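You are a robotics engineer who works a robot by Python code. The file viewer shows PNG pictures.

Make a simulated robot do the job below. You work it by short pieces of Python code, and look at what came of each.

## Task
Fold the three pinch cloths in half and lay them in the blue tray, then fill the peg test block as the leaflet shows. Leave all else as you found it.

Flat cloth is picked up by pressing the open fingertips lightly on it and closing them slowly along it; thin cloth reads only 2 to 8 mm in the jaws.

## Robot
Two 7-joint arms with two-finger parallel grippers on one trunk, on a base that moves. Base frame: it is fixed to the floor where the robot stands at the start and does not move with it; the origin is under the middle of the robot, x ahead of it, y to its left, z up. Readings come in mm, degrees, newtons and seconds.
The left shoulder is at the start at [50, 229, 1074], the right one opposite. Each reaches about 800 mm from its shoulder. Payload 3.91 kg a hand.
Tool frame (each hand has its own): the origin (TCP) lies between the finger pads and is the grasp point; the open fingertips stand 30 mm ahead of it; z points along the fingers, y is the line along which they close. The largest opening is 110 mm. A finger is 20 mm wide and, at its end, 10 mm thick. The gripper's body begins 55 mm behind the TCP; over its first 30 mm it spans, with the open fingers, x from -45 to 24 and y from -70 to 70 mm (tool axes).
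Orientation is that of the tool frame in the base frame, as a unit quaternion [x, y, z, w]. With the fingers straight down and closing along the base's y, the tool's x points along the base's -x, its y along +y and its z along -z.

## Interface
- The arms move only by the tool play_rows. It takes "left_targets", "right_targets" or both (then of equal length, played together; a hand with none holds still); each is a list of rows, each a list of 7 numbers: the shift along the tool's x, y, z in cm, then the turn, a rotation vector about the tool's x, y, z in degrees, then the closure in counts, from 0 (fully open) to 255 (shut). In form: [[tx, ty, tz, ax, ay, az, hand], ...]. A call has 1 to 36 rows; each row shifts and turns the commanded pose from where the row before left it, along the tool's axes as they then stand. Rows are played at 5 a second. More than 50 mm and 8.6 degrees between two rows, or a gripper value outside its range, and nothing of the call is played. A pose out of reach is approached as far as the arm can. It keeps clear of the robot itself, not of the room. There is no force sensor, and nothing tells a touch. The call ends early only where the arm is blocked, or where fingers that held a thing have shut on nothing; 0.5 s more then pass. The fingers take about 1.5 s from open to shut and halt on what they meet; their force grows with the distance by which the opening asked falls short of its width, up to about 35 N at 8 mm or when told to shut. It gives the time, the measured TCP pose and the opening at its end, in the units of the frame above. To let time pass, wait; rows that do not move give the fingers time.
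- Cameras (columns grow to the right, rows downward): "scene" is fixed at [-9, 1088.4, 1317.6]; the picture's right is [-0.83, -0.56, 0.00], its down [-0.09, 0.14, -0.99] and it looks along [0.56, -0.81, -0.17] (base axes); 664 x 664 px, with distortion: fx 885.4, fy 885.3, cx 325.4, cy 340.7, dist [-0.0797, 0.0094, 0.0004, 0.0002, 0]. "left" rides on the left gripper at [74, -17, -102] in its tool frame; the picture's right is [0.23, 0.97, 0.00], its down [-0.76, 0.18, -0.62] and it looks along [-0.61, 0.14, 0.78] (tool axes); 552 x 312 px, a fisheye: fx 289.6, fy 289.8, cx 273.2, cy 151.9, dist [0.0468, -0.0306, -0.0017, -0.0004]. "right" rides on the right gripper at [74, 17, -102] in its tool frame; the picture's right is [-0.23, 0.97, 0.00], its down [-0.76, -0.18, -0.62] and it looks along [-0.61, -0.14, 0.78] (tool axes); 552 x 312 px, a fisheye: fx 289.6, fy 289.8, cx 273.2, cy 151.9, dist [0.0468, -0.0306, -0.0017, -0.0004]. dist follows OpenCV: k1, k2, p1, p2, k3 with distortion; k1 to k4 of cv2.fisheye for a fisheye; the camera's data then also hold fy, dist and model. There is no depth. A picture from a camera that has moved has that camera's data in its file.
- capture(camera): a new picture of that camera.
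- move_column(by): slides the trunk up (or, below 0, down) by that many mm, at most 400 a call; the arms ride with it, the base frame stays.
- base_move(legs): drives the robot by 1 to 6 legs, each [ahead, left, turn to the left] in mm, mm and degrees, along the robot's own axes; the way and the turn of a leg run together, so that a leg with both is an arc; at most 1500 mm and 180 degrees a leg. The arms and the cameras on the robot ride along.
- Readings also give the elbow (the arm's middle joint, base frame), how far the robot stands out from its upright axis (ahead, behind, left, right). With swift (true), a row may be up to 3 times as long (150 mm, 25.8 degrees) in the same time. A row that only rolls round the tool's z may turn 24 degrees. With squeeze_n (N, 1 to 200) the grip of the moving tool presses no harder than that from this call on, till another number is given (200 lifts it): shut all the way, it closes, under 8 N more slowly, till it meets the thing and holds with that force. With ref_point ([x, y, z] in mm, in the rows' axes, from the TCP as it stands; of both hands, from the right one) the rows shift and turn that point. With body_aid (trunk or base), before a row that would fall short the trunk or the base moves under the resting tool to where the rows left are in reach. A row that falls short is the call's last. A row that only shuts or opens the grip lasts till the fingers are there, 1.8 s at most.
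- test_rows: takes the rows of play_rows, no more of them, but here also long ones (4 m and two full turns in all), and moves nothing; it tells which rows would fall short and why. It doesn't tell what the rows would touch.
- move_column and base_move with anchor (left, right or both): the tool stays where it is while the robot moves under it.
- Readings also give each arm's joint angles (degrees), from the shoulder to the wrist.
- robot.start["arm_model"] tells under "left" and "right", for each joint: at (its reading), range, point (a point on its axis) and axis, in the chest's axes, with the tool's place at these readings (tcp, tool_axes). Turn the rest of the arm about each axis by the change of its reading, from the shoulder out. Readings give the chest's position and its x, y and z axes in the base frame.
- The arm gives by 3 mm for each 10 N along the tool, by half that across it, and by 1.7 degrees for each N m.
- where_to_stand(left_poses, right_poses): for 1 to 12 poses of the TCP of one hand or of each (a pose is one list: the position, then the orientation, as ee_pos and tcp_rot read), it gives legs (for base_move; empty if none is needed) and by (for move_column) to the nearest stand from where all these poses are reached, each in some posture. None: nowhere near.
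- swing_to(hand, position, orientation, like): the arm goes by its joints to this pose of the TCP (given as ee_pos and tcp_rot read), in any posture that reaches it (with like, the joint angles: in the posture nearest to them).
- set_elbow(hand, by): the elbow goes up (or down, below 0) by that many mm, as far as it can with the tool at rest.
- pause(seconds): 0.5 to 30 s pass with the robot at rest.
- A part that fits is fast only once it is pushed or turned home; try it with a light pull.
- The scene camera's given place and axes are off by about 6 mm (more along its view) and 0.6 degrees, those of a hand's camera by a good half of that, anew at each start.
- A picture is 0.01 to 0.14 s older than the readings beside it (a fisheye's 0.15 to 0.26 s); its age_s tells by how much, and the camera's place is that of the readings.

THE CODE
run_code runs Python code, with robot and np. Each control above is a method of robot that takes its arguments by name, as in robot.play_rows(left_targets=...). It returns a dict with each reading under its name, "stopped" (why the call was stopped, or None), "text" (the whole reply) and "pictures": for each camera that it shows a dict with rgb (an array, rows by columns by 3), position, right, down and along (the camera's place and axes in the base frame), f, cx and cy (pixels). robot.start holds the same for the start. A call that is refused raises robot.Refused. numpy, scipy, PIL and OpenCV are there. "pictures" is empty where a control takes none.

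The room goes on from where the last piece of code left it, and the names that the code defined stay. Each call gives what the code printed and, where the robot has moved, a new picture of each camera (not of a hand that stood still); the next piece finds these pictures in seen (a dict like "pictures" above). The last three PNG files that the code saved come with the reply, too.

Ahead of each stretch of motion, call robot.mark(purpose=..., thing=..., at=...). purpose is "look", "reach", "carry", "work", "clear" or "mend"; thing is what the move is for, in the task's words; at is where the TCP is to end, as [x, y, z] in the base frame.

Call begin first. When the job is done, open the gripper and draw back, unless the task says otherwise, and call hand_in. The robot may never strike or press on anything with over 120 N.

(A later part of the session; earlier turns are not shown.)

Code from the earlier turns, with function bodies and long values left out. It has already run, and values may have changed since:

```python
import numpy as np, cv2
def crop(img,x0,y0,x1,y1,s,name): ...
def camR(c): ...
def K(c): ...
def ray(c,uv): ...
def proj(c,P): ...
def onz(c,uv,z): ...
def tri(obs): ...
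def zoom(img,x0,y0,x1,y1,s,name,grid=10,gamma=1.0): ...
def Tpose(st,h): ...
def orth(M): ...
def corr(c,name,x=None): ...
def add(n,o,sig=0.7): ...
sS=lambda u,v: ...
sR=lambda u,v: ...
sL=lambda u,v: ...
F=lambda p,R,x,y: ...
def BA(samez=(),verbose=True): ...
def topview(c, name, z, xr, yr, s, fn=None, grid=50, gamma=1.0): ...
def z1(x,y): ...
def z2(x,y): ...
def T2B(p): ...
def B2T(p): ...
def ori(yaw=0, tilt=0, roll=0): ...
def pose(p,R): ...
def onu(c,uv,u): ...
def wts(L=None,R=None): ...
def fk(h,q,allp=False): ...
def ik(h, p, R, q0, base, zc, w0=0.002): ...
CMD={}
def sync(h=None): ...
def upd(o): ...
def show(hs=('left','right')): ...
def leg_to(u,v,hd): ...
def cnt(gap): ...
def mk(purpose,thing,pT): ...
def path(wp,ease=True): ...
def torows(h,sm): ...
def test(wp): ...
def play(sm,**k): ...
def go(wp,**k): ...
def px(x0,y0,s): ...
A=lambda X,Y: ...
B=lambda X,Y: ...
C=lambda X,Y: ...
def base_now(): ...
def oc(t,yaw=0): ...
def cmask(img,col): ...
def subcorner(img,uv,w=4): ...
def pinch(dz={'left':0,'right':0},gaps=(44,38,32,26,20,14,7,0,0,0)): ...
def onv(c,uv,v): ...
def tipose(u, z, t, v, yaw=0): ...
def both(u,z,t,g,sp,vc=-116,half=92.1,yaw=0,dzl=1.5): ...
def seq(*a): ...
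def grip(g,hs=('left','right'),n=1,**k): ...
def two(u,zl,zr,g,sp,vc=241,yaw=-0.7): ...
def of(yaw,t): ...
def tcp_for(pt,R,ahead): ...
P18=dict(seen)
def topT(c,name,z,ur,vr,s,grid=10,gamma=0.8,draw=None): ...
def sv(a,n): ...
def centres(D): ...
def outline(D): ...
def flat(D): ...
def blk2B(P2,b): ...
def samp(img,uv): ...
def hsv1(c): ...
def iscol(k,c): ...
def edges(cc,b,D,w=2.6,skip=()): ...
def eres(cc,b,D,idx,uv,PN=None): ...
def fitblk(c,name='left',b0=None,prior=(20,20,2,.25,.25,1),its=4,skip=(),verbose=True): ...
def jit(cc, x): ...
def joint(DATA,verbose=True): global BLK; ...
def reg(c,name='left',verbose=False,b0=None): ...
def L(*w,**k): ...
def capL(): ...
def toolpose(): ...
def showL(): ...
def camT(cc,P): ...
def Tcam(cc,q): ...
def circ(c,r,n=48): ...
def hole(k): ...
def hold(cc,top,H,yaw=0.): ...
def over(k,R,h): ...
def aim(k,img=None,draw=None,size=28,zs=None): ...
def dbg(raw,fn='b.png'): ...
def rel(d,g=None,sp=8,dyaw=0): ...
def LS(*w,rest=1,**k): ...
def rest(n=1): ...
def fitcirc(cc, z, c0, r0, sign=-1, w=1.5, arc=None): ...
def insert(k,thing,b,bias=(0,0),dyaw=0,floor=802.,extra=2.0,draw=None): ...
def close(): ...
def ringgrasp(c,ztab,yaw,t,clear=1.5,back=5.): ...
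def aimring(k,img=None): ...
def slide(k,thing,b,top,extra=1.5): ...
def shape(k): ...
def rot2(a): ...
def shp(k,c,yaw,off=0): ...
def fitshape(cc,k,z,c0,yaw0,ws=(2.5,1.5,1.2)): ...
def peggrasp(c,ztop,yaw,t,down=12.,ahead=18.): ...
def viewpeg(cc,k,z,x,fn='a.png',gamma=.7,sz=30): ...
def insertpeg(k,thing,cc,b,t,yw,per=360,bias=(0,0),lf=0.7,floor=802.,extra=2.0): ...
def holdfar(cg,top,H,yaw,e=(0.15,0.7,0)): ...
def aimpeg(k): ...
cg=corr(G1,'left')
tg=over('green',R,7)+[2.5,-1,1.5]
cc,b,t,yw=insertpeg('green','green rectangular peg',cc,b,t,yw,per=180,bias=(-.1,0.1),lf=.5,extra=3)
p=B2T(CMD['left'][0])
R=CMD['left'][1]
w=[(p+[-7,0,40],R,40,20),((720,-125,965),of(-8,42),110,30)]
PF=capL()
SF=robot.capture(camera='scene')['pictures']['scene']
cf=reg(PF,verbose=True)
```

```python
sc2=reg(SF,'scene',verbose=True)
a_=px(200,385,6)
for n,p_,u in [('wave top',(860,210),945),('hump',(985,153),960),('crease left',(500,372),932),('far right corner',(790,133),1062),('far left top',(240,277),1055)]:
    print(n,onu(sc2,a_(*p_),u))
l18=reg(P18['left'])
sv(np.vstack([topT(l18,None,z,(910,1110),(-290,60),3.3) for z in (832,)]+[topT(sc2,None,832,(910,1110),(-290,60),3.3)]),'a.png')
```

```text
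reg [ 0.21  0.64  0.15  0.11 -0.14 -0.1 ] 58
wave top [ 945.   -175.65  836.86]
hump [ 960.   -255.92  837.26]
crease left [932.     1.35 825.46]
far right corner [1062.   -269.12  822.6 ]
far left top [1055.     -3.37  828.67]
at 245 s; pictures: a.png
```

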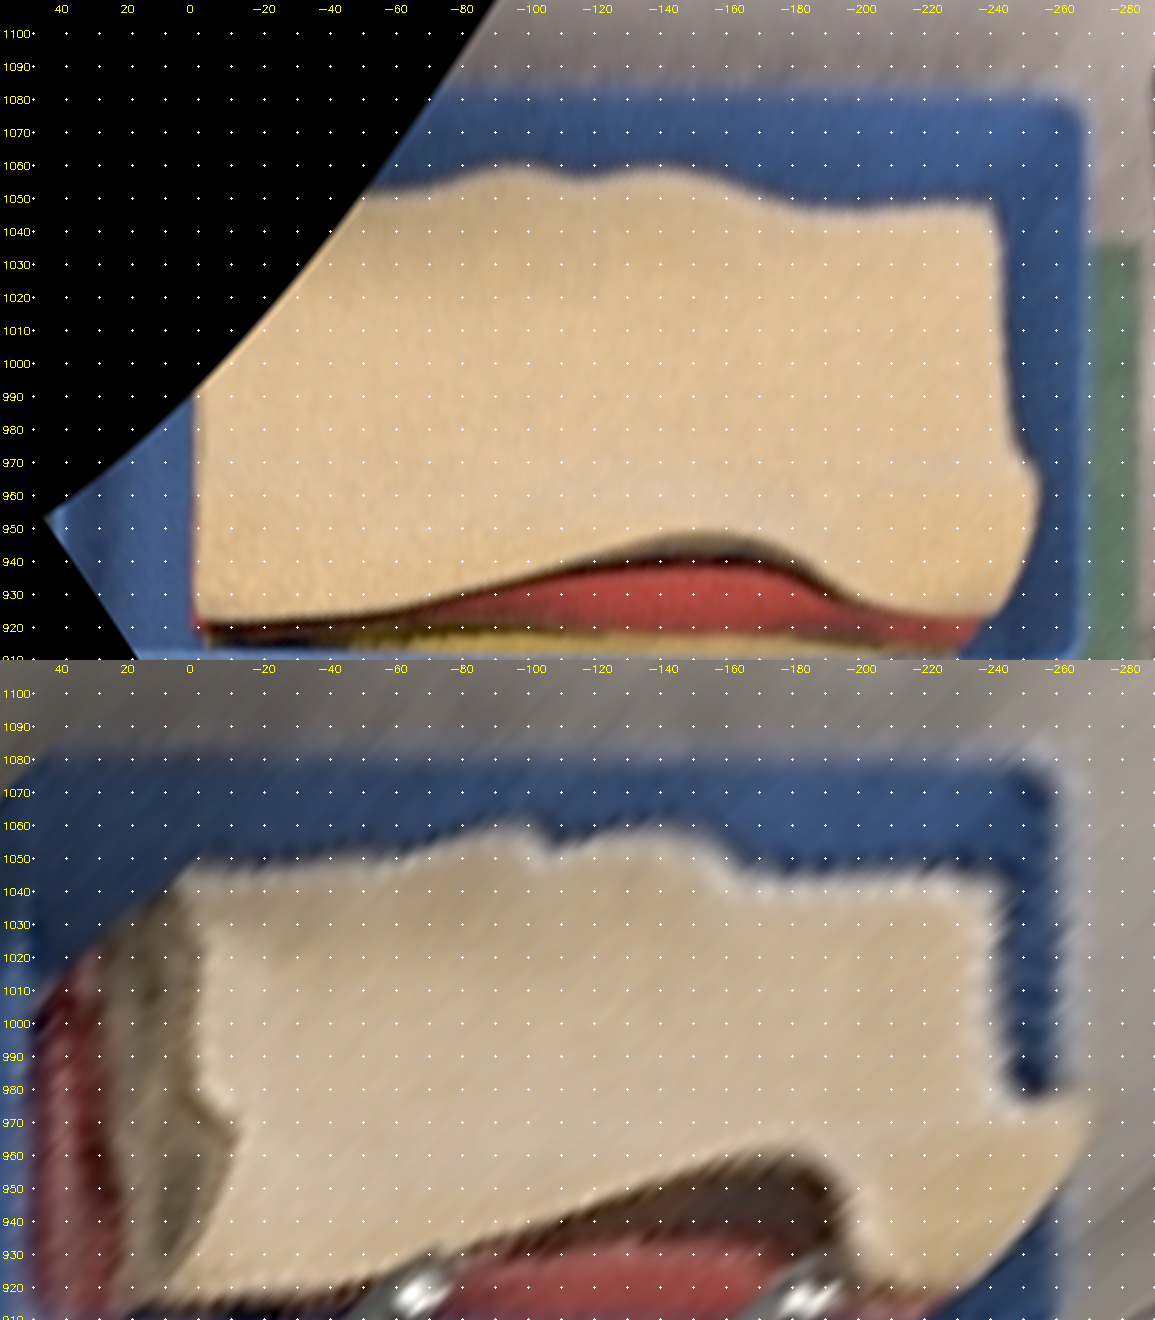

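```python
sync('right')
mk('clear','right hand',B2T(CMD['right'][0]))
o=upd(robot.play_rows(right_targets=[[0,0,0,0,0,0,0]])); show()
```

```text
t 245.8 base T [201.17 -48.39] -40.5 chest z 984.1 stopped None out [500.0, 300.0, 540.0, 530.0]
left T [ 718.92 -125.19  965.  ] err [-1.08 -0.19  0.  ] [-0.02  0.19 -0.09] gap 109.8 q [132.9, 54.3, -112.8, 125.6, 75.5, -92.9, -82.5] elbow [ 657.  187. 1112.]
right T [ 348.12 -466.23 1000.4 ] err [0.  0.  0.1] [0. 0. 0.] gap 110.0 q [129.5, 52.5, -99.5, 108.3, -60.2, 103.3, -36.5] elbow [  66. -537. 1111.]
at 246 s; pictures: scene, right
```

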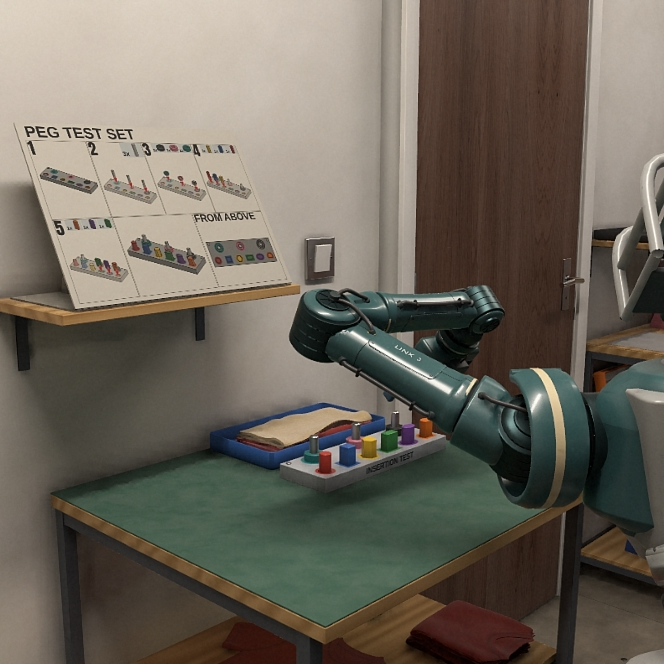

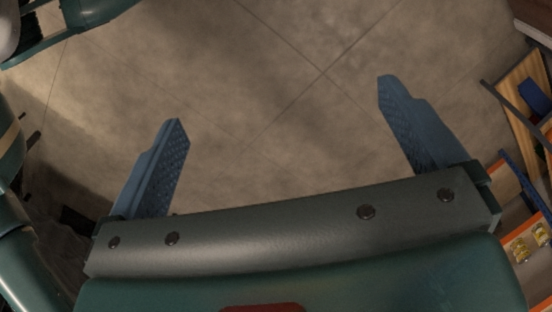

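Request:
hand_in()

```text
Handed in.
```

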